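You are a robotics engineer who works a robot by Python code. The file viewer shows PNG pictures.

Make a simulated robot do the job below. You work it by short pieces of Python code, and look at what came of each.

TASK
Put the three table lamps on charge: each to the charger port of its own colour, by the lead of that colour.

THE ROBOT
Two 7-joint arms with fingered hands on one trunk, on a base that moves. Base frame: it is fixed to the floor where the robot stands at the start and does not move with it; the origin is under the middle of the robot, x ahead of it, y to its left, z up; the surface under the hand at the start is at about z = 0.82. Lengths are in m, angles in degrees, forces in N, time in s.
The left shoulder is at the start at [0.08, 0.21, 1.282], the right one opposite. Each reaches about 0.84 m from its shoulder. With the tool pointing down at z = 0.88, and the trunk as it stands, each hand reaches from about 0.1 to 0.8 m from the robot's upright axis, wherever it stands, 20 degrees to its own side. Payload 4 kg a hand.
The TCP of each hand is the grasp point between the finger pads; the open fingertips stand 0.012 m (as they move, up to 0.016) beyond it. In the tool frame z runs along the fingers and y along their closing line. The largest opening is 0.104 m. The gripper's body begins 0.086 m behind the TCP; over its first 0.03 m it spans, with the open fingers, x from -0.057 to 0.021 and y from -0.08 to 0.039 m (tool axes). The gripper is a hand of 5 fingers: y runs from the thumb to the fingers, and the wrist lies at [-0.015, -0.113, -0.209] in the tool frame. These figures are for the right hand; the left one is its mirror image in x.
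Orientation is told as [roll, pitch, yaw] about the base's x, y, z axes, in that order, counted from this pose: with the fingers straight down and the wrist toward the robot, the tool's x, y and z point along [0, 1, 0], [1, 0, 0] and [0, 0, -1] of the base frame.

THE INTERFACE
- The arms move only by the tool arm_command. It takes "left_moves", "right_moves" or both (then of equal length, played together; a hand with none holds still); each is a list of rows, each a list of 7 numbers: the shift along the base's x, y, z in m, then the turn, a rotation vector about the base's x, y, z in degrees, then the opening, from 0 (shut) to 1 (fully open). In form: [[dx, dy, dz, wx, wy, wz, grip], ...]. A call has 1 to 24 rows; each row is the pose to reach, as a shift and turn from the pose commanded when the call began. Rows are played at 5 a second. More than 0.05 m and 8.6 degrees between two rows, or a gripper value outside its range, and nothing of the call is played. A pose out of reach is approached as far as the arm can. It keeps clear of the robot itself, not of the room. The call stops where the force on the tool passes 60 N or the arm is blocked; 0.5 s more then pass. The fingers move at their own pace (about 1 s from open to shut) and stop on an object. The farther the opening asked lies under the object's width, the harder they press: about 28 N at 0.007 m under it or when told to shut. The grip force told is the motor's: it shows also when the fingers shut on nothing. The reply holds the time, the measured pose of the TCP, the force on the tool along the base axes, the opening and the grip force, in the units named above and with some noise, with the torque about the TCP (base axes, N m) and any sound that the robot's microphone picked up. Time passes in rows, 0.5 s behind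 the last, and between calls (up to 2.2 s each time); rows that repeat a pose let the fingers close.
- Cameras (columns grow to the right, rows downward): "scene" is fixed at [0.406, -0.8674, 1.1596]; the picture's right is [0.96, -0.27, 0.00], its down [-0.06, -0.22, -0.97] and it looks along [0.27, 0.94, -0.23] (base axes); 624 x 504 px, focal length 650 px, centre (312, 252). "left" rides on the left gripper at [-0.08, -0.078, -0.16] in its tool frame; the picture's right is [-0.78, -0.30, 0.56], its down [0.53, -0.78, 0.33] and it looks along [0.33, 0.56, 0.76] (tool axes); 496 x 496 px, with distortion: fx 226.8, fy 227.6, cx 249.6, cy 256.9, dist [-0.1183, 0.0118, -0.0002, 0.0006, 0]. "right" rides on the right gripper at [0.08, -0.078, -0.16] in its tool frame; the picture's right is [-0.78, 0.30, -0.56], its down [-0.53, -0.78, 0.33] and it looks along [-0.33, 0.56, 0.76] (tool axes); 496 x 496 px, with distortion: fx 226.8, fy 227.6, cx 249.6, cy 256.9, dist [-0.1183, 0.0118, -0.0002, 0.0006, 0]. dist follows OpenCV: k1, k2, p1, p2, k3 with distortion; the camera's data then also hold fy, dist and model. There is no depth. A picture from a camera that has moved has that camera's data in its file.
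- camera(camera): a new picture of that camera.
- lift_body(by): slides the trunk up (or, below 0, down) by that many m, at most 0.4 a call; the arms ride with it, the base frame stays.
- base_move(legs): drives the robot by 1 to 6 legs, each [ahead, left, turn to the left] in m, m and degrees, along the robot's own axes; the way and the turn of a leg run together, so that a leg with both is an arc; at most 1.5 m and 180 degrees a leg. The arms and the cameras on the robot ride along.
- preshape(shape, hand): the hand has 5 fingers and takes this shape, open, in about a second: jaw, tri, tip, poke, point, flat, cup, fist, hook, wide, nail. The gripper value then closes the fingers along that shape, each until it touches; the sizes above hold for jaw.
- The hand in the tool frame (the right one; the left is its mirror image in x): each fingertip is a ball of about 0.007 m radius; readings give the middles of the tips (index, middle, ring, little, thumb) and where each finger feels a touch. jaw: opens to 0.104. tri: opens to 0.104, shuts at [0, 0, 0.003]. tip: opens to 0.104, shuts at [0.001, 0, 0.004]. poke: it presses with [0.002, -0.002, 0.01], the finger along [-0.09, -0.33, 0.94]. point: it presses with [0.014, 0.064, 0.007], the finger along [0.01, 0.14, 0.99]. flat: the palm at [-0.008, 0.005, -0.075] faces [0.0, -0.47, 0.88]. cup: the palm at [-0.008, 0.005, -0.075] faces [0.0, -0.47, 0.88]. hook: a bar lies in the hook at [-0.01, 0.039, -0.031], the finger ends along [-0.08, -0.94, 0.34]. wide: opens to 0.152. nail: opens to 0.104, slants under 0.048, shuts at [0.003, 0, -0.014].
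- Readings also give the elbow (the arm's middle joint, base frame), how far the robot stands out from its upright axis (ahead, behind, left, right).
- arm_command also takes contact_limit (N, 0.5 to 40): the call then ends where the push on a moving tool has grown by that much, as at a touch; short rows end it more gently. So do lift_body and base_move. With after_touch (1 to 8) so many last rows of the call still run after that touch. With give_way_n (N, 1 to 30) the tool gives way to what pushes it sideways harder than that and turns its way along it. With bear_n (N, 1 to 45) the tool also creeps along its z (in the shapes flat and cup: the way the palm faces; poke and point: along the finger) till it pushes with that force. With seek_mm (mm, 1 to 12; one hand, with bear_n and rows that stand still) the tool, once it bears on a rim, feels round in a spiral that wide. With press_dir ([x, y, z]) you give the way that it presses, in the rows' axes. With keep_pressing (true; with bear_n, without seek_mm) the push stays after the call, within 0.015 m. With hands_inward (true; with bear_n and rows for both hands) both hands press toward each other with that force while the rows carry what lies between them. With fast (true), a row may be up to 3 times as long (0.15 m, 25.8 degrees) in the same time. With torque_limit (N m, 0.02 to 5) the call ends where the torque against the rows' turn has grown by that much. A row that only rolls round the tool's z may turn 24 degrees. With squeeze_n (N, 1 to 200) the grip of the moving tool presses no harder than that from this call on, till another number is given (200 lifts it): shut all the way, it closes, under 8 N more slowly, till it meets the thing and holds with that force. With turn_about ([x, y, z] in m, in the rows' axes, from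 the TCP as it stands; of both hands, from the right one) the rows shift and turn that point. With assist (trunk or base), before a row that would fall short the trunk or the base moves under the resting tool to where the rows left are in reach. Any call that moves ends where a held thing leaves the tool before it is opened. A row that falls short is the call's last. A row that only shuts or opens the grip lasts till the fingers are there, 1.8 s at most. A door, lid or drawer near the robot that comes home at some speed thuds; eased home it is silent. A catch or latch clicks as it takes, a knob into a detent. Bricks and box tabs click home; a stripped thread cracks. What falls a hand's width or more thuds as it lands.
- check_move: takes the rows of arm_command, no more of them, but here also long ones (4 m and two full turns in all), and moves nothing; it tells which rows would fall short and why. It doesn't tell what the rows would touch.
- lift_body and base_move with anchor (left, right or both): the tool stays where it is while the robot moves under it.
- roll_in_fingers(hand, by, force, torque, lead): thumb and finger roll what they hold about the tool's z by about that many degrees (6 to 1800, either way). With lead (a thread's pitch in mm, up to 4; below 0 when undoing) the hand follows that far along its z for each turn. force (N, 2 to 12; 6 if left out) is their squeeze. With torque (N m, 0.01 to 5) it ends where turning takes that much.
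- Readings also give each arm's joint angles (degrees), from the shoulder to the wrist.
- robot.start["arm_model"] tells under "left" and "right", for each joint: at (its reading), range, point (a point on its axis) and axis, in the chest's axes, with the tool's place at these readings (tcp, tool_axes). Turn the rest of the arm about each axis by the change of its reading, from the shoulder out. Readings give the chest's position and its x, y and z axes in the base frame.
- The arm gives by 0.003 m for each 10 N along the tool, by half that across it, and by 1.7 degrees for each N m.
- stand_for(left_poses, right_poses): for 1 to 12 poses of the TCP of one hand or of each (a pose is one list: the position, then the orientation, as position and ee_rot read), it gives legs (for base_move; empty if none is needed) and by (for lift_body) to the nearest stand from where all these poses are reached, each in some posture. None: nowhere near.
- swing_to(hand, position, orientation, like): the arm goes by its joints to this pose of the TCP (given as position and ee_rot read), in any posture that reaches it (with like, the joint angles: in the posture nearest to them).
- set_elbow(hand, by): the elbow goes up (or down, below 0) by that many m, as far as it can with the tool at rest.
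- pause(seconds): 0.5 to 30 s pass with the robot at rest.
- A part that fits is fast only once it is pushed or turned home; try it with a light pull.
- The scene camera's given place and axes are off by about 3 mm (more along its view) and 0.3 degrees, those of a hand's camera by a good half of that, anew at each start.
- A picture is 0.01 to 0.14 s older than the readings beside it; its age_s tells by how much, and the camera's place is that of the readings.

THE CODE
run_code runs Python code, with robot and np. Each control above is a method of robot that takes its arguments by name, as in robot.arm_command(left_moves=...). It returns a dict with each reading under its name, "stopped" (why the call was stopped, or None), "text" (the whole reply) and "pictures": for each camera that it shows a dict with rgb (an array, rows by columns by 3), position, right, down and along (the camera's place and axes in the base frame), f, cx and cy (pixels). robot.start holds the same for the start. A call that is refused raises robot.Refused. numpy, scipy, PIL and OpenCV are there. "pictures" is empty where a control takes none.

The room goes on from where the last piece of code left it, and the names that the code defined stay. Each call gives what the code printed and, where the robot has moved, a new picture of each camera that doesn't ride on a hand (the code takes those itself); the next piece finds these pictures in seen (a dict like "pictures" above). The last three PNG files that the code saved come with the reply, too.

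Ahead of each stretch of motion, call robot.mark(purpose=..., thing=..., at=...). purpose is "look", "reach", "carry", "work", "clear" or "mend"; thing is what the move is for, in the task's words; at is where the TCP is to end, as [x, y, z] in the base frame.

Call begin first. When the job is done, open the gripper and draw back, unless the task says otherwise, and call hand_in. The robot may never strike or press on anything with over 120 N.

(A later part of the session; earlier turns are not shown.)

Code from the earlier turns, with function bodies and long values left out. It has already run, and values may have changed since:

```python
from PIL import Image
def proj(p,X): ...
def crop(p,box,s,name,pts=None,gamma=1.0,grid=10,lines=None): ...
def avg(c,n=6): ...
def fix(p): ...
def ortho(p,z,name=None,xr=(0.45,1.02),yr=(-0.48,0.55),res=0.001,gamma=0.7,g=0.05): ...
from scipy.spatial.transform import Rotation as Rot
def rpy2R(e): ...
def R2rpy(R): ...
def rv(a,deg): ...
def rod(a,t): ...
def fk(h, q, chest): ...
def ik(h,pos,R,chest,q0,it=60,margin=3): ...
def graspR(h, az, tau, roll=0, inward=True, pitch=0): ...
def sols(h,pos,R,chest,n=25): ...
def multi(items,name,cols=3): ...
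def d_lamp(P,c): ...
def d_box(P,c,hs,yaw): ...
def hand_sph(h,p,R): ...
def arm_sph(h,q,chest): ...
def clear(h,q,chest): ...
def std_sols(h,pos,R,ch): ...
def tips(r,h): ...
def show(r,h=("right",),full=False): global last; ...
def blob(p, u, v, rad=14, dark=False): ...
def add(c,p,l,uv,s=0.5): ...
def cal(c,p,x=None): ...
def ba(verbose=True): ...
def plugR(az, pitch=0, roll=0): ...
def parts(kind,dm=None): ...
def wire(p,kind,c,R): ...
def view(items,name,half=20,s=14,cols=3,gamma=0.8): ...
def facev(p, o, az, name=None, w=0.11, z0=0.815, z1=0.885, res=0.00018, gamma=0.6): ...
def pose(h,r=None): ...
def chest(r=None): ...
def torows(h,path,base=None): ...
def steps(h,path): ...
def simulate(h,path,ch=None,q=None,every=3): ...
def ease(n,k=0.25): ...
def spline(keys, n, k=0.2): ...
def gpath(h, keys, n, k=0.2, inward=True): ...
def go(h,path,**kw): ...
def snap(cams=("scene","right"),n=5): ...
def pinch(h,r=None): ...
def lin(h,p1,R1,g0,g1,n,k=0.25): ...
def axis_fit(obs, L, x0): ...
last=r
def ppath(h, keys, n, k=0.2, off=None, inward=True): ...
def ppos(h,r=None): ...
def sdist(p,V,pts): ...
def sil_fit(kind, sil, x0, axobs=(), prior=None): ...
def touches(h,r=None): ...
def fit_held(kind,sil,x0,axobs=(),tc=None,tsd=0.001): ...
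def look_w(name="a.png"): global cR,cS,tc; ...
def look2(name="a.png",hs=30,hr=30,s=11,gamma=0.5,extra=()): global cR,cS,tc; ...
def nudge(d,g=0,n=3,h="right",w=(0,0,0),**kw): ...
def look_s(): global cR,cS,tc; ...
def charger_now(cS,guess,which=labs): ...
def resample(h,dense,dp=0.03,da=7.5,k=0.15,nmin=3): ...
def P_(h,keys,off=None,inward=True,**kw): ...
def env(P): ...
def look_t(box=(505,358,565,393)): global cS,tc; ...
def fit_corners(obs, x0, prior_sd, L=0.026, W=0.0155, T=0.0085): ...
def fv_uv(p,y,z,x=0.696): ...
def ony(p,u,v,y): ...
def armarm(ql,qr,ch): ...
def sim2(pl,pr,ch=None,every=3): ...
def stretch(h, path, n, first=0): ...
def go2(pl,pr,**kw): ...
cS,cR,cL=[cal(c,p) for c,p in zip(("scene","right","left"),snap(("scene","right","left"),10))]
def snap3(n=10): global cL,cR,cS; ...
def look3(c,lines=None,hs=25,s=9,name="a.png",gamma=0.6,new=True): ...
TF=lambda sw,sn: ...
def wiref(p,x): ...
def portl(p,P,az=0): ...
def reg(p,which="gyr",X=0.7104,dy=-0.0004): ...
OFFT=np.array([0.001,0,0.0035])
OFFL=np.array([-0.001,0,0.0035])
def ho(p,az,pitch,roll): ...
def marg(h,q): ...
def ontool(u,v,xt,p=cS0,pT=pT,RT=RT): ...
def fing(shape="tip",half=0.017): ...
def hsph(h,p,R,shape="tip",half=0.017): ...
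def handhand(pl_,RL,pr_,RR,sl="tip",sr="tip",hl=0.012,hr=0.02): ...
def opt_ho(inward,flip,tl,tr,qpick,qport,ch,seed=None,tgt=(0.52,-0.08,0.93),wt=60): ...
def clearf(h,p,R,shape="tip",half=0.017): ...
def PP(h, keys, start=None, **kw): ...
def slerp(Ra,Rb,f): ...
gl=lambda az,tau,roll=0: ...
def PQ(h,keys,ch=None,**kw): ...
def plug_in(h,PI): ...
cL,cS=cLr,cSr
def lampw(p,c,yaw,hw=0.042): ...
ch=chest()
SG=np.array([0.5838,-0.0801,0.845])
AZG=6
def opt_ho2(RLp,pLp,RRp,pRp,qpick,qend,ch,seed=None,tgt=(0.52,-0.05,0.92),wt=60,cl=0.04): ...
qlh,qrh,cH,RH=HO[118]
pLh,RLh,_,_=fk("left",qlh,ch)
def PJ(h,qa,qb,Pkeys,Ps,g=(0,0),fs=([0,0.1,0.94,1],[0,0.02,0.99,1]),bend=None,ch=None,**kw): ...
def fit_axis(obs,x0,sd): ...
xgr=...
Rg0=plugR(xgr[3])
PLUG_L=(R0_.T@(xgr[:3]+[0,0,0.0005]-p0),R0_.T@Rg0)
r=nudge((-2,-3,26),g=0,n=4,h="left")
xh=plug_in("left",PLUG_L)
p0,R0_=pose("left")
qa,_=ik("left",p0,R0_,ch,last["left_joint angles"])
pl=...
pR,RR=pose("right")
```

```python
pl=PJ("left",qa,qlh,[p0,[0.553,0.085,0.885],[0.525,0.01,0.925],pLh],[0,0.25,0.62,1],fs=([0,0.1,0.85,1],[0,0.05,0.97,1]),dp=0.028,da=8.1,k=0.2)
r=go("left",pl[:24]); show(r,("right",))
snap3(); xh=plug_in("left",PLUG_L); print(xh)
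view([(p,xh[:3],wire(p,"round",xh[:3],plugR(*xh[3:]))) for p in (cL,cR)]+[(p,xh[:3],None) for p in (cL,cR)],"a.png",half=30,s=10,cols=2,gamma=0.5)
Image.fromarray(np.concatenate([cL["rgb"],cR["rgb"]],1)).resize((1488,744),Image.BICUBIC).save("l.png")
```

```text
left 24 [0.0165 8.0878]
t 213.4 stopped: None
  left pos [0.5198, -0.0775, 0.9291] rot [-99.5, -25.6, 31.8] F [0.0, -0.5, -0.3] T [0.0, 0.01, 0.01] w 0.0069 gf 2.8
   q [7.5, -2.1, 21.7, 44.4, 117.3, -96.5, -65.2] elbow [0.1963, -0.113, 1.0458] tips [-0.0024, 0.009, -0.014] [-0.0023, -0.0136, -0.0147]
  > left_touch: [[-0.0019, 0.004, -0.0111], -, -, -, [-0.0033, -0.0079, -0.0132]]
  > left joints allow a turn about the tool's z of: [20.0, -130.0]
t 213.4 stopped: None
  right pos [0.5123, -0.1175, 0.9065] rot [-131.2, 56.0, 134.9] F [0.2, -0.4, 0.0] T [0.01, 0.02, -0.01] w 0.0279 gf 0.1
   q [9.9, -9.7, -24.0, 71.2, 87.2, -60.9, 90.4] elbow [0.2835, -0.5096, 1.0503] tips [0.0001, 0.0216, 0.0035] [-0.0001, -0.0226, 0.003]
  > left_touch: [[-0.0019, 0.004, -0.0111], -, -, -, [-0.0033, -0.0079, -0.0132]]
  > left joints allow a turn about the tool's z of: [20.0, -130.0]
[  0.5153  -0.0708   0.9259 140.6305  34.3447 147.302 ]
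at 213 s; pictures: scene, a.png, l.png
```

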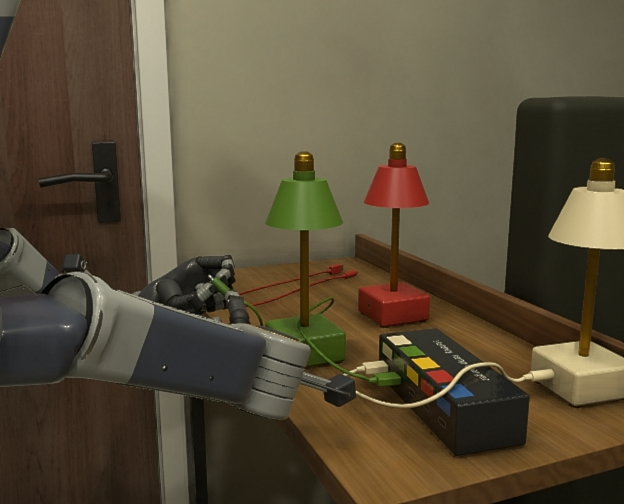

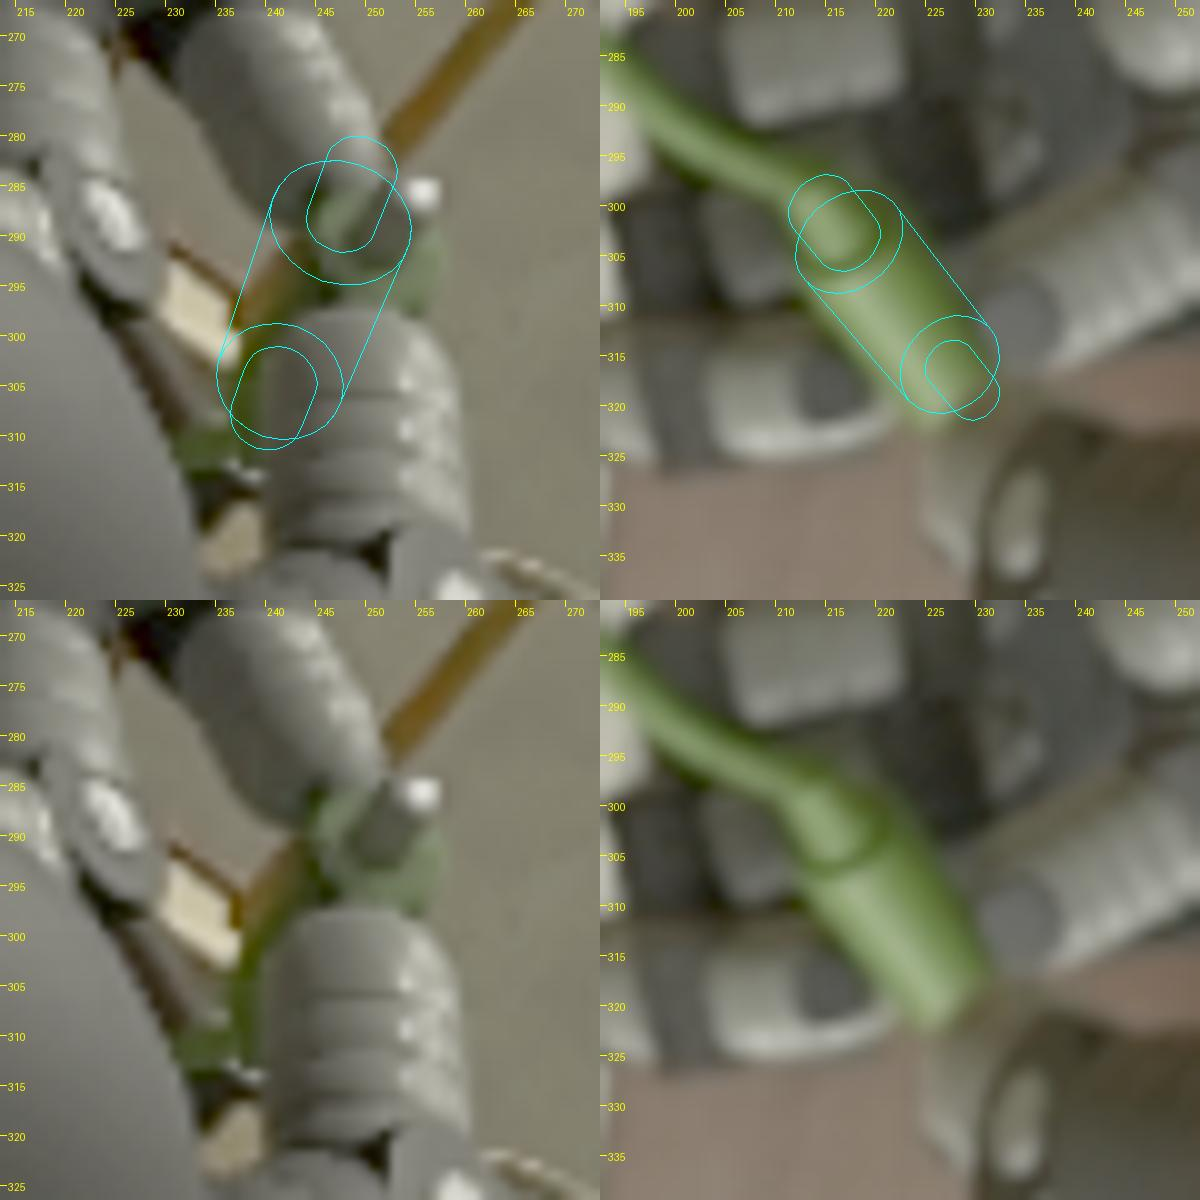

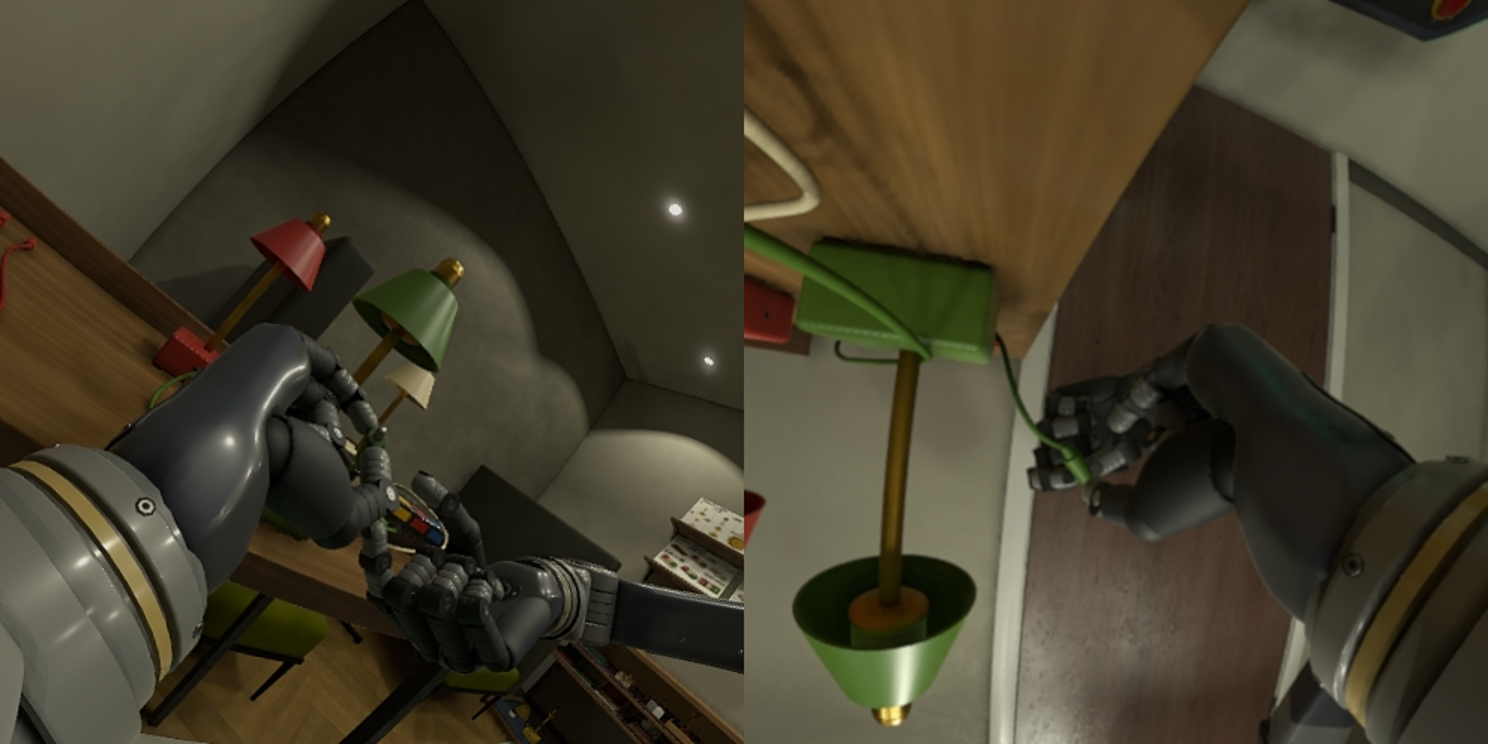

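```python
view([(cS,xh[:3],wire(cS,"round",xh[:3],plugR(*xh[3:]))),(cS,xh[:3],None)],"a.png",half=22,s=14,cols=2,gamma=0.55)
```

```text
at 213 s; pictures: a.png
```

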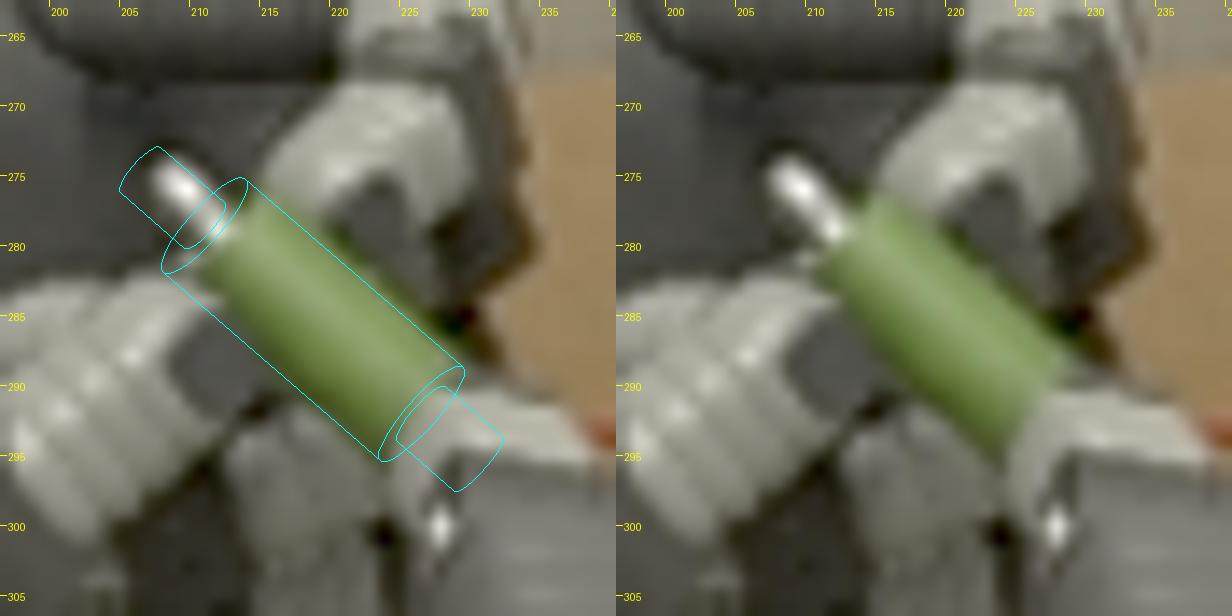

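```python
xh2=fit_axis([(cS,0.0215,207.3,274.7),(cS,0.0135,212.3,279.3),(cS,-0.008,224.5,290.5),(cL,0.0135,251,291),(cL,0.0205,254.5,286.5),(cR,-0.0135,216.7,302.5),(cR,0.0135,226.7,318)],xh[:5],[.004,.004,.004,15,15])
view([(p,xh[:3],wire(p,"round",xh2[:3],plugR(*xh2[3:]))) for p in (cS,cL,cR)],"a.png",half=24,s=11,cols=3,gamma=0.5)
Rh=plugR(*xh2[3:]); pL_,RL_=pose("left"); pR,RR=pose("right")
print("left tips in plug",((tips(last,"left")[[0,4]]-xh2[:3])@Rh*1000).round(1))
for tr in (30,36):
  for phi in range(240,300,6):
    RRt=Rh@rv(np.array([1.,0,0]),phi)@graspR("right",0,tr); pRt=xh2[:3]-0.0078*Rh[:,0]-RRt@OFFT
    print(tr,phi,round(np.degrees(Rot.from_matrix(RRt@RR.T).magnitude()),1),handhand(pL_,RL_,pRt,RRt,sl="nail",hl=0.0115,hr=0.017))
```

```text
fit [  0.5165  -0.0737   0.9255 147.1398  39.3341] res [ 0.5  0.1  0.1 -0.3  0.3 -0.1  0.3 -0.2 -0.2 -0.3 -0.1 -0.1  1.  -0.6
  0.2 -0.4 -0.1  0.2  0.2] sd [0.0003 0.0005 0.0002 1.7127 1.0142] tip [ 0.5026 -0.0647  0.9391]
left tips in plug [[  8.3 -12.    2.9]
 [  9.2   6.1 -10.6]]
30 240 24.0 (0.0048, 'thumb1', 'ring1')
30 246 18.3 (0.0053, 'thumb1', 'ring1')
30 252 12.8 (0.0048, 'thumb0', 'index0')
30 258 8.1 (0.0042, 'thumb0', 'index0')
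30 264 6.2 (0.0037, 'thumb0', 'index0')
30 270 9.1 (0.0033, 'thumb0', 'index0')
30 276 14.2 (0.003, 'thumb0', 'index0')
30 282 19.7 (0.0026, 'thumb0', 'index0')
30 288 25.5 (0.0021, 'thumb0', 'index0')
30 294 31.3 (0.0017, 'thumb0', 'index0')
36 240 24.0 (0.0049, 'mid2', 'index0')
36 246 18.4 (0.0055, 'thumb0', 'index0')
36 252 13.1 (0.0048, 'thumb0', 'index0')
36 258 8.8 (0.0042, 'thumb0', 'index0')
36 264 7.4 (0.0037, 'thumb0', 'index0')
36 270 10.1 (0.0033, 'thumb0', 'index0')
36 276 15.0 (0.003, 'thumb0', 'index0')
36 282 20.4 (0.0026, 'thumb0', 'index0')
36 288 26.1 (0.0021, 'thumb0', 'index0')
36 294 31.9 (0.0017, 'thumb0', 'index0')
at 213 s; pictures: a.png
```

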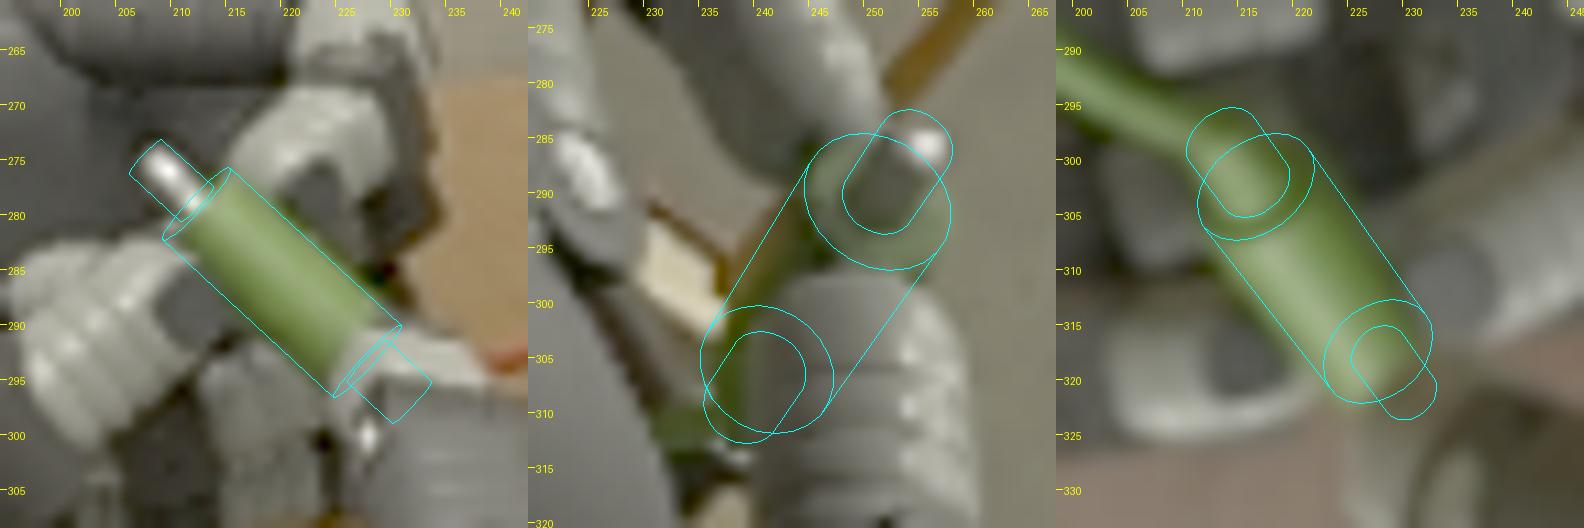

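```python
TRr=33
RRt=Rh@rv(np.array([1.,0,0]),254)@graspR("right",0,TRr); pRt=xh2[:3]-0.0072*Rh[:,0]-RRt@[0.0005,-0.0005,0.0035]
robot.mark(purpose="reach",thing="green lead's round plug, taken over by the right hand",at=pRt.tolist())
p0,R0_=pose("right"); mid=pRt-0.018*RRt[:,2]
path=[(p0+(mid-p0)*0.35,slerp(R0_,RRt,0.45),0.24),(p0+(mid-p0)*0.75,slerp(R0_,RRt,0.85),0.21),(mid,RRt,0.2),(pRt-0.009*RRt[:,2],RRt,0.2),(pRt-0.003*RRt[:,2],RRt,0.2),(pRt,RRt,0.2)]
print([handhand(pL_,RL_,p,R,sl="nail",hl=0.0115,hr=0.017) for p,R,g in path])
r=go("right",path,contact_limit=2)
snap3(); print("right tips in plug",((tips(last,"right")[[0,4]]-xh2[:3])@Rh@rv(np.array([1.,0,0]),254)*1000).round(1))
view([(p,xh[:3],wire(p,"round",xh2[:3],plugR(*xh2[3:]))+[proj(p,tips(last,"right")[[0,4]])]) for p in (cS,cL,cR)]+[(p,xh[:3],None) for p in (cS,cL,cR)],"a.png",half=28,s=10,cols=3,gamma=0.5)
```

```text
[(0.0189, 'thumb1', 'index0'), (0.0137, 'thumb0', 'index0'), (0.0117, 'thumb0', 'index0'), (0.0078, 'thumb0', 'index0'), (0.0055, 'thumb0', 'index0'), (0.0048, 'thumb0', 'index0')]
t 215.5 stopped: None
  right pos [0.5215, -0.0802, 0.9182] rot [-141.7, 48.0, 123.0] F [0.4, -0.5, -0.7] T [-0.01, -0.03, 0.04] w 0.0207 gf 0.0
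   q [8.4, -2.8, -35.4, 59.5, 113.3, -54.1, 74.1] elbow [0.3218, -0.5049, 1.0451] tips [-0.0006, 0.0185, 0.0039] [-0.0001, -0.0176, 0.0033]
  > left_touch: [[-0.0025, 0.004, -0.0119], -, -, -, [-0.0025, -0.0081, -0.0136]]
  > right joints allow a turn about the tool's z of: [50.0, -110.0]
right tips in plug [[ -7.9  18.5  -0. ]
 [ -8.7 -17.6   0.1]]
at 215 s; pictures: scene, a.png
```

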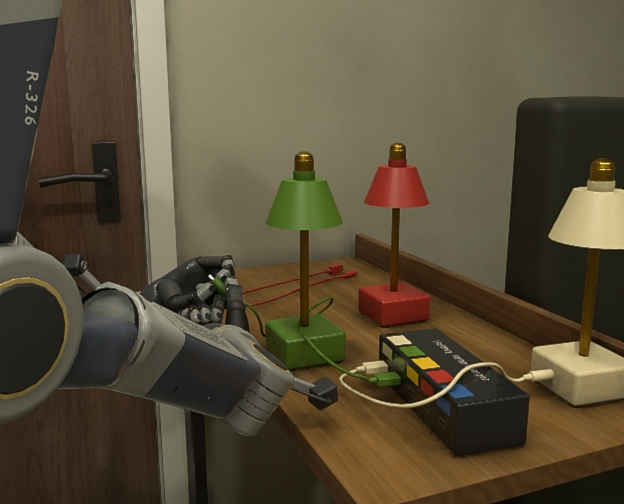

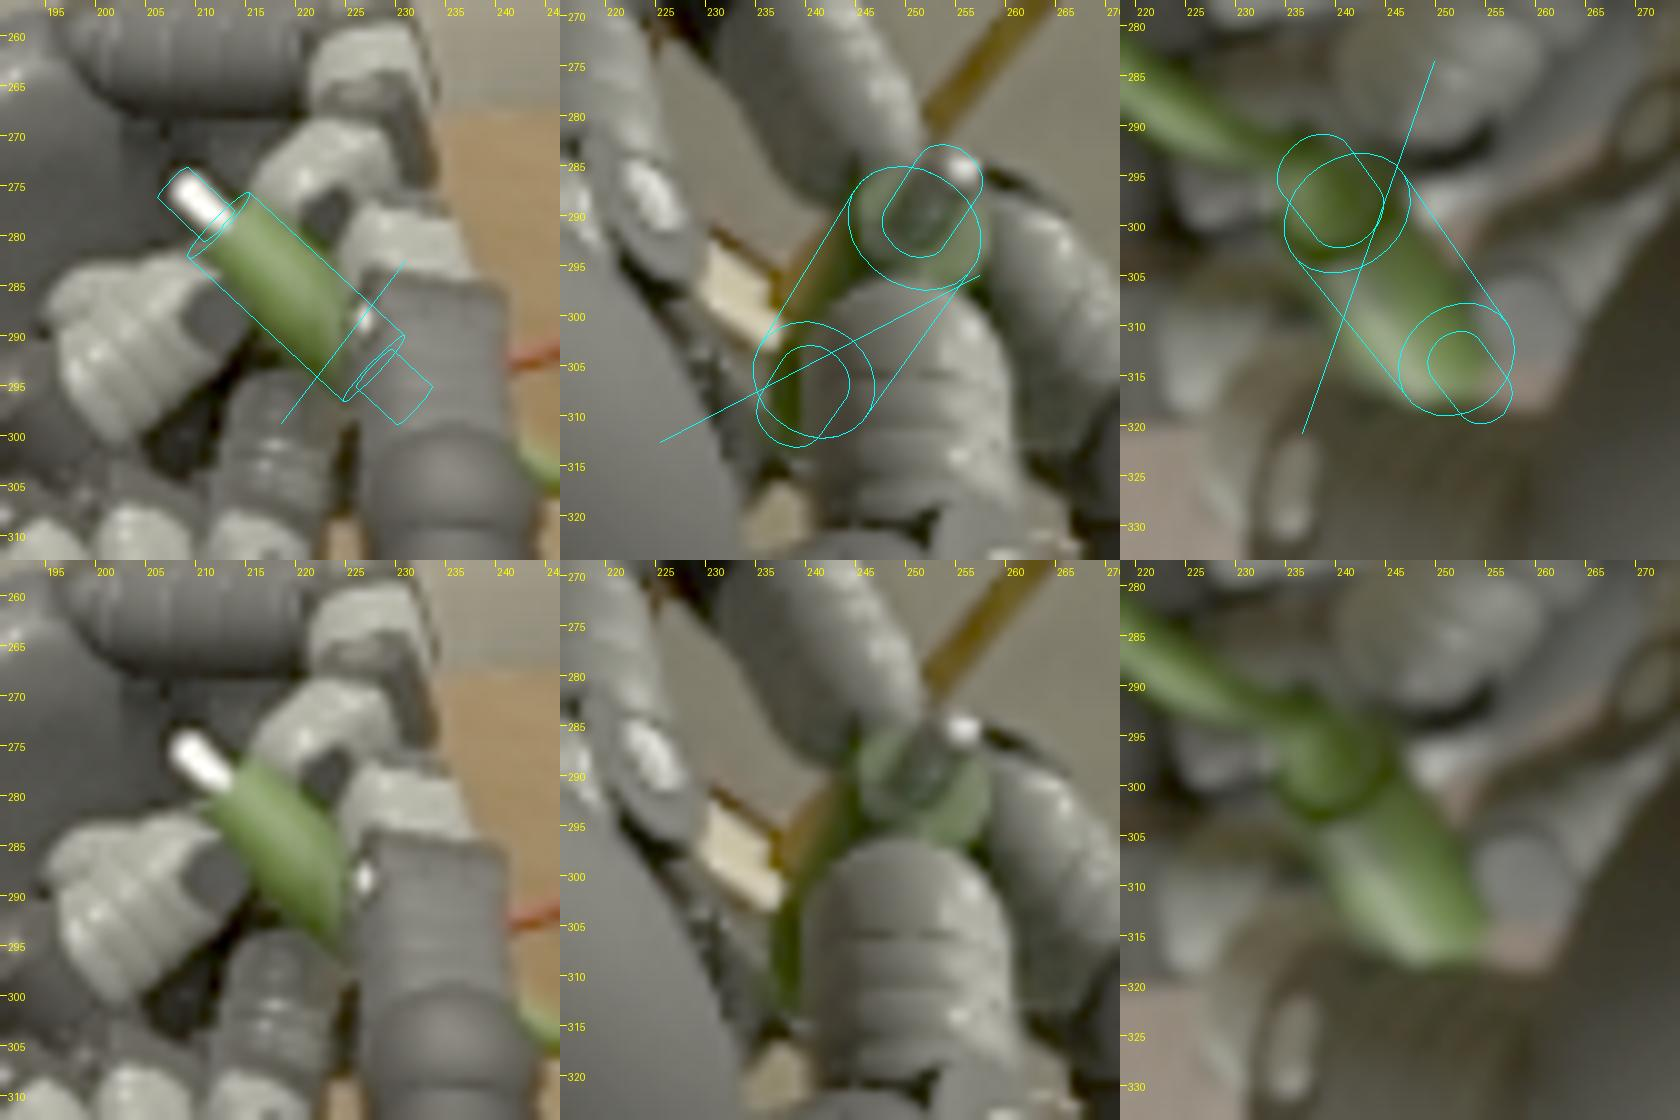

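```python
Rh2=Rh@rv(np.array([1.,0,0]),254)
d=(Rh2@np.array([0.001,-0.0002,-0.0008])).tolist()
r=robot.arm_command(right_moves=[[*d,0,0,0,0.17],[*d,0,0,0,0.0]],squeeze_n=8); show(r,("left","right"))
snap3(); print("right tips in plug",((tips(last,"right")[[0,4]]-xh2[:3])@Rh2*1000).round(1))
view([(p,xh[:3],wire(p,"round",xh2[:3],plugR(*xh2[3:]))+[proj(p,tips(last,"right")[[0,4]])]) for p in (cS,cL,cR)]+[(p,xh[:3],None) for p in (cS,cL,cR)],"a.png",half=28,s=10,cols=3,gamma=0.5)
```

```text
t 216.7 stopped: None
  left pos [0.5197, -0.0775, 0.9295] rot [-99.5, -25.6, 31.8] F [-0.2, -0.2, -0.1] T [-0.01, 0.02, 0.01] w 0.0069 gf 2.9
   q [7.5, -2.2, 21.7, 44.6, 117.4, -96.5, -65.1] elbow [0.1963, -0.113, 1.0458] tips [-0.0024, 0.009, -0.014] [-0.0023, -0.0136, -0.0147]
  right pos [0.5199, -0.0783, 0.9199] rot [-141.7, 48.0, 123.0] F [-0.9, 0.2, 1.0] T [-0.02, 0.0, 0.06] w 0.0106 gf 8.6
   q [8.3, -2.8, -35.5, 59.9, 113.2, -53.8, 74.4] elbow [0.32, -0.508, 1.0412] tips [0.0006, 0.011, 0.0028] [0.0006, -0.0105, 0.003]
  > left_touch: [[-0.004, 0.0036, -0.012], -, -, -, [-0.0021, -0.0079, -0.0116]]
  > right_touch: [[0.0001, 0.006, 0.0029], -, -, -, [0.0001, -0.006, 0.0021]]
  > right joints allow a turn about the tool's z of: [50.0, -110.0]
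right tips in plug [[ -6.6  11.4  -0.4]
 [ -6.5 -10.1  -0.6]]
at 217 s; pictures: scene, a.png
```

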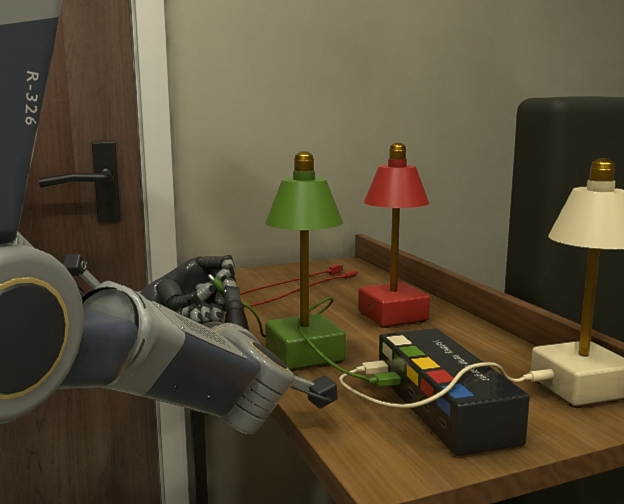

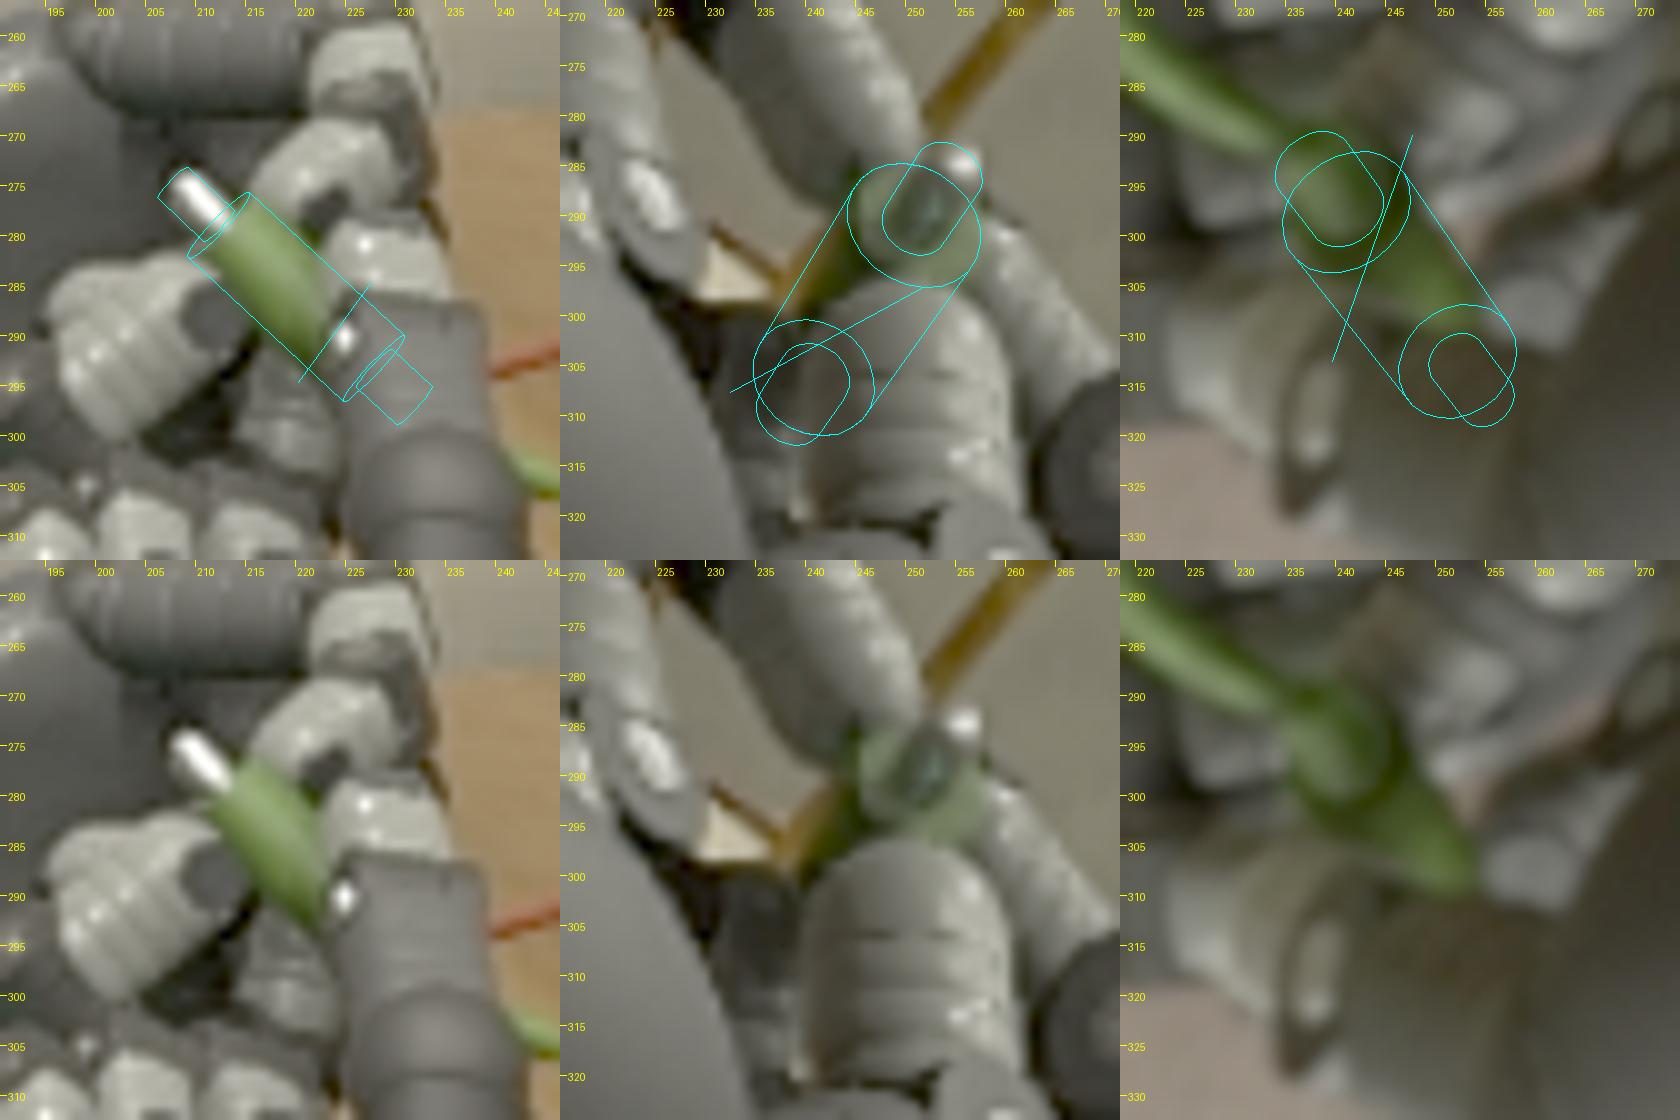

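```python
ch=chest(); p0,R0_=pose("right"); qa,_=ik("right",p0,R0_,ch,last["right_joint angles"])
PLUG_R=(R0_.T@(xh2[:3]-p0),R0_.T@Rh2); aG=plugR(AZG)[:,0]
Rs=plugR(AZG)@PLUG_R[1].T; ps=SG-aG*(0.0215+0.009)+[0,0,0.001]-Rs@PLUG_R[0]; print(ps,R2rpy(Rs))
qs,ok=ik("right",ps,Rs,ch,[8,0,-25,85,5,-38,-45]); print(ok,qs.round())
pr=PJ("right",qa,qs,[p0,[0.515,-0.085,0.915],[0.515,-0.09,0.89],ps],[0,0.3,0.72,1],fs=([0,0.05,0.85,1],[0,0.02,0.98,1]),bend=[0,0,0,0,0,-8,0],dp=0.025,da=7.5,k=0.1)
for p,R,g in pr[::3]: print(p.round(3),"a",(R@PLUG_R[1])[:,0].round(2),"z",R[:,2].round(2),"y",R[:,1].round(2))
ph=ps+aG*0.017
for x_,az,tau,roll in ((0.648,10,0,-28),(0.648,20,0,-28),(0.648,10,-10,-28),(0.645,30,10,-25)):
    R_=graspR("left",az,tau,roll); p_=np.array([x_,-0.045,0.871])-R_@OFFL; q_,ok=ik("left",p_,R_,ch,[20,20,15,60,70,-85,-100])
    C,r_,nm=hsph("left",p_,R_,"tip",0.005); dl=env(C)["lamp_g"]-r_
    print(az,tau,roll,ok,q_.round(),round(dl.min(),3),nm[dl.argmin()],clear("left",q_,ch),handhand(p_,R_,ph,Rs,hl=0.005,hr=0.011))
```

```text
[ 0.5458 -0.0837  0.8482] [-33.2594  -0.1184  95.9282]
True [ -8.   6. -48.  80. -12. -37. -26.]
right 36 [0.0146 8.2138]
[ 0.519 -0.079  0.92 ] a [-0.68  0.41  0.61] z [0.17 0.83 0.53] y [-0.35  0.55 -0.76]
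[ 0.517 -0.082  0.919] a [-0.85  0.34  0.41] z [-0.06  0.86  0.5 ] y [-0.22  0.47 -0.85]
[ 0.516 -0.083  0.917] a [-0.98  0.17  0.08] z [-0.38  0.84  0.38] y [-0.    0.41 -0.91]
[ 0.515 -0.085  0.915] a [-0.97 -0.02 -0.25] z [-0.63  0.75  0.19] y [ 0.22  0.41 -0.89]
[ 0.515 -0.086  0.914] a [-0.81 -0.21 -0.54] z [-0.8   0.6  -0.06] y [ 0.41  0.46 -0.79]
[ 0.515 -0.087  0.911] a [-0.53 -0.36 -0.76] z [-0.84  0.43 -0.33] y [ 0.53  0.56 -0.64]
[ 0.515 -0.088  0.908] a [-0.19 -0.44 -0.88] z [-0.77  0.26 -0.59] y [ 0.58  0.67 -0.46]
[ 0.515 -0.089  0.905] a [ 0.19 -0.44 -0.88] z [-0.58  0.12 -0.81] y [ 0.54  0.79 -0.28]
[ 0.515 -0.089  0.9  ] a [ 0.54 -0.36 -0.76] z [-0.31  0.02 -0.95] y [ 0.43  0.9  -0.12]
[ 0.515 -0.09   0.895] a [ 0.81 -0.22 -0.54] z [ 0.   -0.02 -1.  ] y [ 0.26  0.97 -0.02]
[ 0.516 -0.09   0.887] a [ 0.97 -0.05 -0.25] z [ 0.32  0.   -0.95] y [0.05 1.   0.02]
[ 0.534 -0.086  0.861] a [ 1.    0.09 -0.02] z [ 0.53  0.05 -0.85] y [-0.09  1.    0.01]
10 0 -28 True [  13.   45.    1.   19.   58.  -96. -122.] 0.015 index2 (0.018, 'lamp_g', 'hand') (0.0571, 'index2', 'lit1')
20 0 -28 True [  13.   35.    4.   36.   60.  -93. -113.] 0.016 index2 (0.016, 'lamp_g', 'hand') (0.0572, 'index2', 'lit1')
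10 -10 -28 False [  11.   54.   -1.    5.   55.  -97. -121.] 0.019 index1 (0.015, 'lamp_g', 'hand') (0.0629, 'index1', 'lit1')
30 10 -25 True [  11.   18.    6.   62.   62.  -81. -108.] 0.007 index2 (0.003, 'lamp_g', 'hand') (0.0371, 'body', 'lit0')
at 217 s; pictures: none, as the robot has not moved
```

```python
for bend6,Pk in ((-8,[[0.515,-0.085,0.915],[0.515,-0.09,0.89]]),(8,[[0.495,-0.11,0.91],[0.50,-0.11,0.885]]),(14,[[0.50,-0.115,0.91],[0.505,-0.11,0.885]])):
    pr=PJ("right",qa,qs,[p0,*Pk,ps],[0,0.3,0.72,1],fs=([0,0.05,0.85,1],[0,0.02,0.98,1]),bend=[0,0,0,0,0,bend6,0],dp=0.025,da=7.5,k=0.1)
    q=simulate("right",pr,every=6); print(min(clearf("right",p,R) for p,R,g in pr))
```

```text
right 36 [0.0146 8.2138]
0 [ 0.519 -0.079  0.92 ] True [  8.  -2. -35.  60. 111. -55.  74.] [ 0.32 -0.5   1.04] (0.015, 'table', 'hand')
6 [ 0.516 -0.083  0.917] True [ 10.   7. -34.  60.  90. -64.  60.] [ 0.37 -0.5   1.04] (0.028, 'base_g', 'hand')
12 [ 0.515 -0.086  0.914] True [  9.  17. -40.  64.  72. -68.  43.] [ 0.42 -0.49  1.05] (0.018, 'lamp_g', 'hand')
18 [ 0.515 -0.088  0.908] True [  7.  23. -49.  73.  54. -67.  27.] [ 0.45 -0.48  1.06] (-0.002, 'lamp_g', 'hand')
24 [ 0.515 -0.089  0.9  ] True [  7.  23. -61.  84.  30. -63.  12.] [ 0.46 -0.49  1.06] (0.004, 'lamp_g', 'hand')
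30 [ 0.516 -0.09   0.887] True [ 13.  15. -77.  90.  -0. -53.  -6.] [ 0.42 -0.5   1.05] (0.036, 'lamp_g', 'hand')
35 [ 0.546 -0.084  0.848] True [ 16.  14. -82.  80. -12. -39. -11.] [ 0.42 -0.51  1.05] (0.051, 'base_g', 'hand')
worst (-0.006, 'lamp_g', 'hand', 20)
(-0.006, 'lamp_g', 'body')
right 37 [0.0177 7.8895]
0 [ 0.517 -0.081  0.919] True [  9.  -3. -35.  60. 111. -55.  74.] [ 0.32 -0.51  1.04] (0.014, 'table', 'hand')
6 [ 0.498 -0.106  0.914] True [ 10.  -6. -26.  72.  81. -60.  62.] [ 0.3  -0.5   1.05] (0.043, 'table', 'hand')
12 [ 0.495 -0.11   0.908] True [  7.  -3. -26.  80.  60. -60.  42.] [ 0.32 -0.5   1.04] (0.039, 'base_g', 'hand')
18 [ 0.496 -0.11   0.903] True [  3.  -0. -30.  88.  42. -58.  20.] [ 0.33 -0.5   1.04] (0.042, 'base_g', 'hand')
24 [ 0.497 -0.11   0.896] True [ -2.   0. -35.  93.  23. -55.  -2.] [ 0.34 -0.5   1.04] (0.043, 'lamp_g', 'hand')
30 [ 0.5   -0.11   0.884] True [ -9.  -3. -41.  94.  -2. -48. -22.] [ 0.33 -0.51  1.04] (0.053, 'lamp_g', 'hand')
36 [ 0.546 -0.084  0.848] True [-12.   5. -43.  80. -12. -37. -27.] [ 0.37 -0.49  1.04] (0.051, 'base_g', 'hand')
worst (0.014, 'table', 'hand', 0)
(0.014, 'table', 'body')
right 38 [0.0164 8.1988]
0 [ 0.518 -0.082  0.919] True [  9.  -3. -34.  61. 111. -55.  75.] [ 0.32 -0.51  1.04] (0.014, 'table', 'hand')
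6 [ 0.503 -0.11   0.914] True [ 10.  -8. -25.  74.  80. -58.  64.] [ 0.29 -0.51  1.05] (0.043, 'table', 'hand')
12 [ 0.5   -0.115  0.909] True [  7.  -7. -24.  83.  60. -56.  43.] [ 0.3  -0.51  1.05] (0.043, 'base_g', 'hand')
18 [ 0.501 -0.114  0.903] True [  2.  -5. -26.  89.  44. -53.  19.] [ 0.31 -0.51  1.05] (0.047, 'base_g', 'hand')
24 [ 0.502 -0.113  0.897] True [ -4.  -4. -29.  94.  27. -50.  -4.] [ 0.32 -0.51  1.05] (0.049, 'lamp_g', 'hand')
30 [ 0.504 -0.111  0.887] True [-10.  -3. -35.  95.   4. -46. -22.] [ 0.32 -0.51  1.04] (0.046, 'lamp_g', 'hand')
36 [ 0.542 -0.086  0.851] True [-15.   4. -39.  81. -12. -38. -28.] [ 0.36 -0.5   1.04] (0.053, 'lamp_g', 'hand')
37 [ 0.546 -0.084  0.848] True [-15.   5. -39.  80. -12. -37. -27.] [ 0.36 -0.49  1.04] (0.051, 'base_g', 'hand')
worst (0.014, 'table', 'hand', 0)
(0.014, 'table', 'body')
at 217 s; pictures: none, as the robot has not moved
```

```python
pr=PJ("right",qa,qs,[p0,[0.497,-0.112,0.912],[0.502,-0.11,0.886],ps],[0,0.3,0.72,1],fs=([0,0.05,0.85,1],[0,0.02,0.98,1]),bend=[0,0,0,0,0,10,0],dp=0.025,da=7.7,k=0.1)
RLs=graspR("left",22,0,-35); pLs=np.array([0.647,-0.044,0.871])-RLs@OFFL
qls,ok=ik("left",pLs,RLs,ch,[13,35,4,36,60,-93,-113]); print(ok,qls.round(),clear("left",qls,ch),clearf("left",pLs,RLs,half=0.005))
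pL,RL=pose("left"); qla,_=ik("left",pL,RL,ch,last["left_joint angles"]); a_=Rh[:,0]
pLm=np.array([0.555,0.045,0.94]); RLm=slerp(RL,RLs,0.75); qlm,ok=ik("left",pLm,RLm,ch,(qla+3*qls)/4); print(ok,qlm.round(),clear("left",qlm,ch),clearf("left",pLm,RLm,half=0.06))
back=-RL[:,2]*0.8+a_*0.3; back/=np.linalg.norm(back)
keys=[(0,pL,RL,0.2),(1,pL+0.035*back,RL,0.2),(2.5,np.array([0.515,0.01,0.945]),slerp(RL,RLs,0.3),0.2),(4.5,pLm,RLm,0.2)]
pl=[(pL,RL,0.19)]+PP("left",keys,dp=0.02,da=6,k=0.15)
pr2=[(p0,R0_,0)]*4+pr; n=20
pl=[pl[0]]+stretch("left",pl[1:],n-1)
sim2(pl,pr2[:n],every=4)
print([handhand(a[0],a[1],b[0],b[1],sl="nail",hl=0.017,hr=0.011) for a,b in zip(pl,pr2)][:8])
```

```text
right 37 [0.0174 8.4662]
True [  15.   36.    6.   29.   64.  -94. -118.] (0.023, 'lamp_g', 'hand') (-0.003, 'base_g', 'thumb0')
True [  39.   34.   -8.   33.   81. -112. -101.] (0.062, 'handle', 'wrist') (0.044, 'lamp_g', 'index0')
left rows 18 max step [0.017 5.435]
0 True True [  7.  -2.  22.  44. 117. -96. -65.] [  8.  -3. -35.  60. 113. -54.  75.] [(0.05, 'base_g', 'hand'), (0.011, 'table', 'hand'), (0.051, 'hand', 'hand')]
4 True True [  15.    3.   30.   42.  104. -105.  -62.] [  9.  -3. -35.  61. 111. -55.  75.] [(0.066, 'table', 'hand'), (0.014, 'table', 'hand'), (0.098, 'hand', 'hand')]
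8 True True [  37.   14.   11.   37.   93. -112.  -70.] [ 10.  -7. -28.  69.  89. -59.  69.] [(0.079, 'table', 'hand'), (0.046, 'table', 'hand'), (0.18, 'hand', 'hand')]
12 True True [  46.   25.  -11.   32.   95. -112.  -84.] [  9.  -6. -25.  76.  72. -60.  56.] [(0.083, 'table', 'wrist'), (0.045, 'table', 'hand'), (0.218, 'hand', 'hand')]
16 True True [  44.   32.  -16.   32.   90. -111.  -96.] [  7.  -5. -25.  82.  59. -59.  42.] [(0.057, 'handle', 'wrist'), (0.042, 'base_g', 'hand'), (0.211, 'hand', 'hand')]
19 True True [  43.   34.  -18.   33.   87. -110. -101.] [  5.  -3. -27.  85.  50. -58.  31.] [(0.062, 'handle', 'wrist'), (0.049, 'base_g', 'hand'), (0.192, 'hand', 'hand')]
worst [(0.05, 'base_g', 'hand', 0), (0.011, 'table', 'hand', 0), (0.051, 'hand', 'hand', 0)]
[(0.0046, 'thumb1', 'ring1'), (0.0068, 'thumb1', 'ring1'), (0.0132, 'thumb1', 'ring1'), (0.0264, 'thumb1', 'ring1'), (0.0391, 'thumb0', 'index0'), (0.0511, 'thumb0', 'index0'), (0.063, 'thumb0', 'index0'), (0.0756, 'thumb1', 'index0')]
at 217 s; pictures: none, as the robot has not moved
```

```python
pLm=np.array([0.565,0.04,0.925]); RLm=graspR("left",25,10,-27); qlm,ok=ik("left",pLm,RLm,ch,[15,20,10,55,65,-90,-105]); print(ok,qlm.round(),clear("left",qlm,ch),clearf("left",pLm,RLm,half=0.06))
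pl=PJ("left",qla,qlm,[pL,pL+0.035*back,[0.52,0.005,0.93],pLm],[0,0.22,0.55,1],g=(0.2,0.2),fs=([0,0.2,0.95,1],[0,0.03,0.99,1]),dp=0.02,da=6,k=0.12)
n=20; pl=[(pL,RL,0.19)]+stretch("left",pl,n-1)
sim2(pl,pr2[:n],every=4)
print([handhand(a[0],a[1],b[0],b[1],sl="nail",hl=0.017,hr=0.011) for a,b in zip(pl,pr2)][:8],steps("left",pl))
robot.mark(purpose="carry",thing="green lead's round plug, to the green lamp",at=ps.tolist())
r=go2(pl,pr2[:n])
r=robot.preshape(shape="tip",hand="left"); show(r,("left",))
snap3(5)
Image.fromarray(np.concatenate([cL["rgb"],cR["rgb"]],1)).resize((1488,744),Image.BICUBIC).save("l.png")
```

```text
True [  26.   20.   10.   67.   59. -106. -111.] (0.069, 'lamp_g', 'hand') (0.04, 'lamp_g', 'index1')
left 22 [0.0164 5.9199]
0 True True [  7.  -2.  22.  44. 117. -96. -65.] [  8.  -3. -35.  60. 113. -54.  75.] [(0.05, 'base_g', 'hand'), (0.011, 'table', 'hand'), (0.051, 'hand', 'hand')]
4 True True [  18.    6.   32.   41.   96. -109.  -68.] [  9.  -3. -35.  61. 111. -55.  75.] [(0.069, 'table', 'hand'), (0.014, 'table', 'hand'), (0.109, 'hand', 'hand')]
8 True True [  35.   15.   12.   41.   86. -112.  -83.] [ 10.  -7. -28.  69.  89. -59.  69.] [(0.082, 'table', 'hand'), (0.046, 'table', 'hand'), (0.183, 'hand', 'hand')]
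12 True True [  36.   18.    6.   51.   78. -111.  -96.] [  9.  -6. -25.  76.  72. -60.  56.] [(0.076, 'handle', 'wrist'), (0.045, 'table', 'hand'), (0.192, 'hand', 'hand')]
16 True True [  35.   18.    2.   64.   68. -108. -106.] [  7.  -5. -25.  82.  59. -59.  42.] [(0.08, 'handle', 'wrist'), (0.042, 'base_g', 'hand'), (0.172, 'hand', 'hand')]
19 True True [  33.   20.   -1.   67.   63. -104. -110.] [  5.  -3. -27.  85.  50. -58.  31.] [(0.069, 'lamp_g', 'hand'), (0.049, 'base_g', 'hand'), (0.153, 'hand', 'hand')]
worst [(0.05, 'base_g', 'hand', 0), (0.011, 'table', 'hand', 0), (0.051, 'hand', 'hand', 0)]
[(0.0046, 'thumb1', 'ring1'), (0.0086, 'thumb1', 'ring1'), (0.0195, 'thumb1', 'ring1'), (0.0341, 'thumb0', 'index0'), (0.043, 'thumb0', 'index0'), (0.054, 'thumb0', 'index0'), (0.0656, 'thumb0', 'index0'), (0.0778, 'thumb0', 'index0')] [0.0165 6.7395]
t 222.2 stopped: None
  left pos [0.5646, 0.0391, 0.9245] rot [9.8, -27.6, -65.0] F [-0.6, -0.8, 0.1] T [0.02, -0.01, 0.0] w 0.0204 gf 0.0
   q [22.3, 20.4, 15.6, 67.1, 57.2, -107.7, -111.9] elbow [0.2889, -0.0388, 1.0536] tips [-0.0023, 0.018, -0.0121] [-0.0025, -0.0179, -0.0153]
  right pos [0.498, -0.112, 0.9076] rot [66.4, 31.8, 31.0] F [0.1, -0.1, -0.1] T [0.03, -0.04, -0.02] w 0.0085 gf 8.1
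   q [3.5, -3.4, -25.6, 85.9, 50.2, -58.1, 31.0] elbow [0.3184, -0.5082, 1.0471] tips [0.001, 0.0109, 0.0036] [0.0014, -0.0106, 0.0028]
  > right_touch: [[0.0002, 0.0067, 0.0026], -, -, -, [0.0003, -0.0049, 0.0025]]
  > left joints allow a turn about the tool's z of: [90.0, -200.0]
  > right joints allow a turn about the tool's z of: [150.0, -110.0]
t 223.1 stopped: None
  left pos [0.5645, 0.0391, 0.9246] rot [9.8, -27.6, -65.0] F [-0.5, -0.2, -0.1] T [0.0, -0.04, 0.04] w 0.097 gf 0.1
   q [22.3, 20.4, 15.6, 67.1, 57.2, -107.7, -111.9] elbow [0.2889, -0.0388, 1.0536] tips [-0.0002, 0.0566, 0.0034] [-0.0012, -0.0577, 0.0018]
  > right_touch: [[-0.0007, 0.0067, 0.0033], -, -, -, [0.0004, -0.0057, 0.0023]]
at 223 s; pictures: scene, l.png
```

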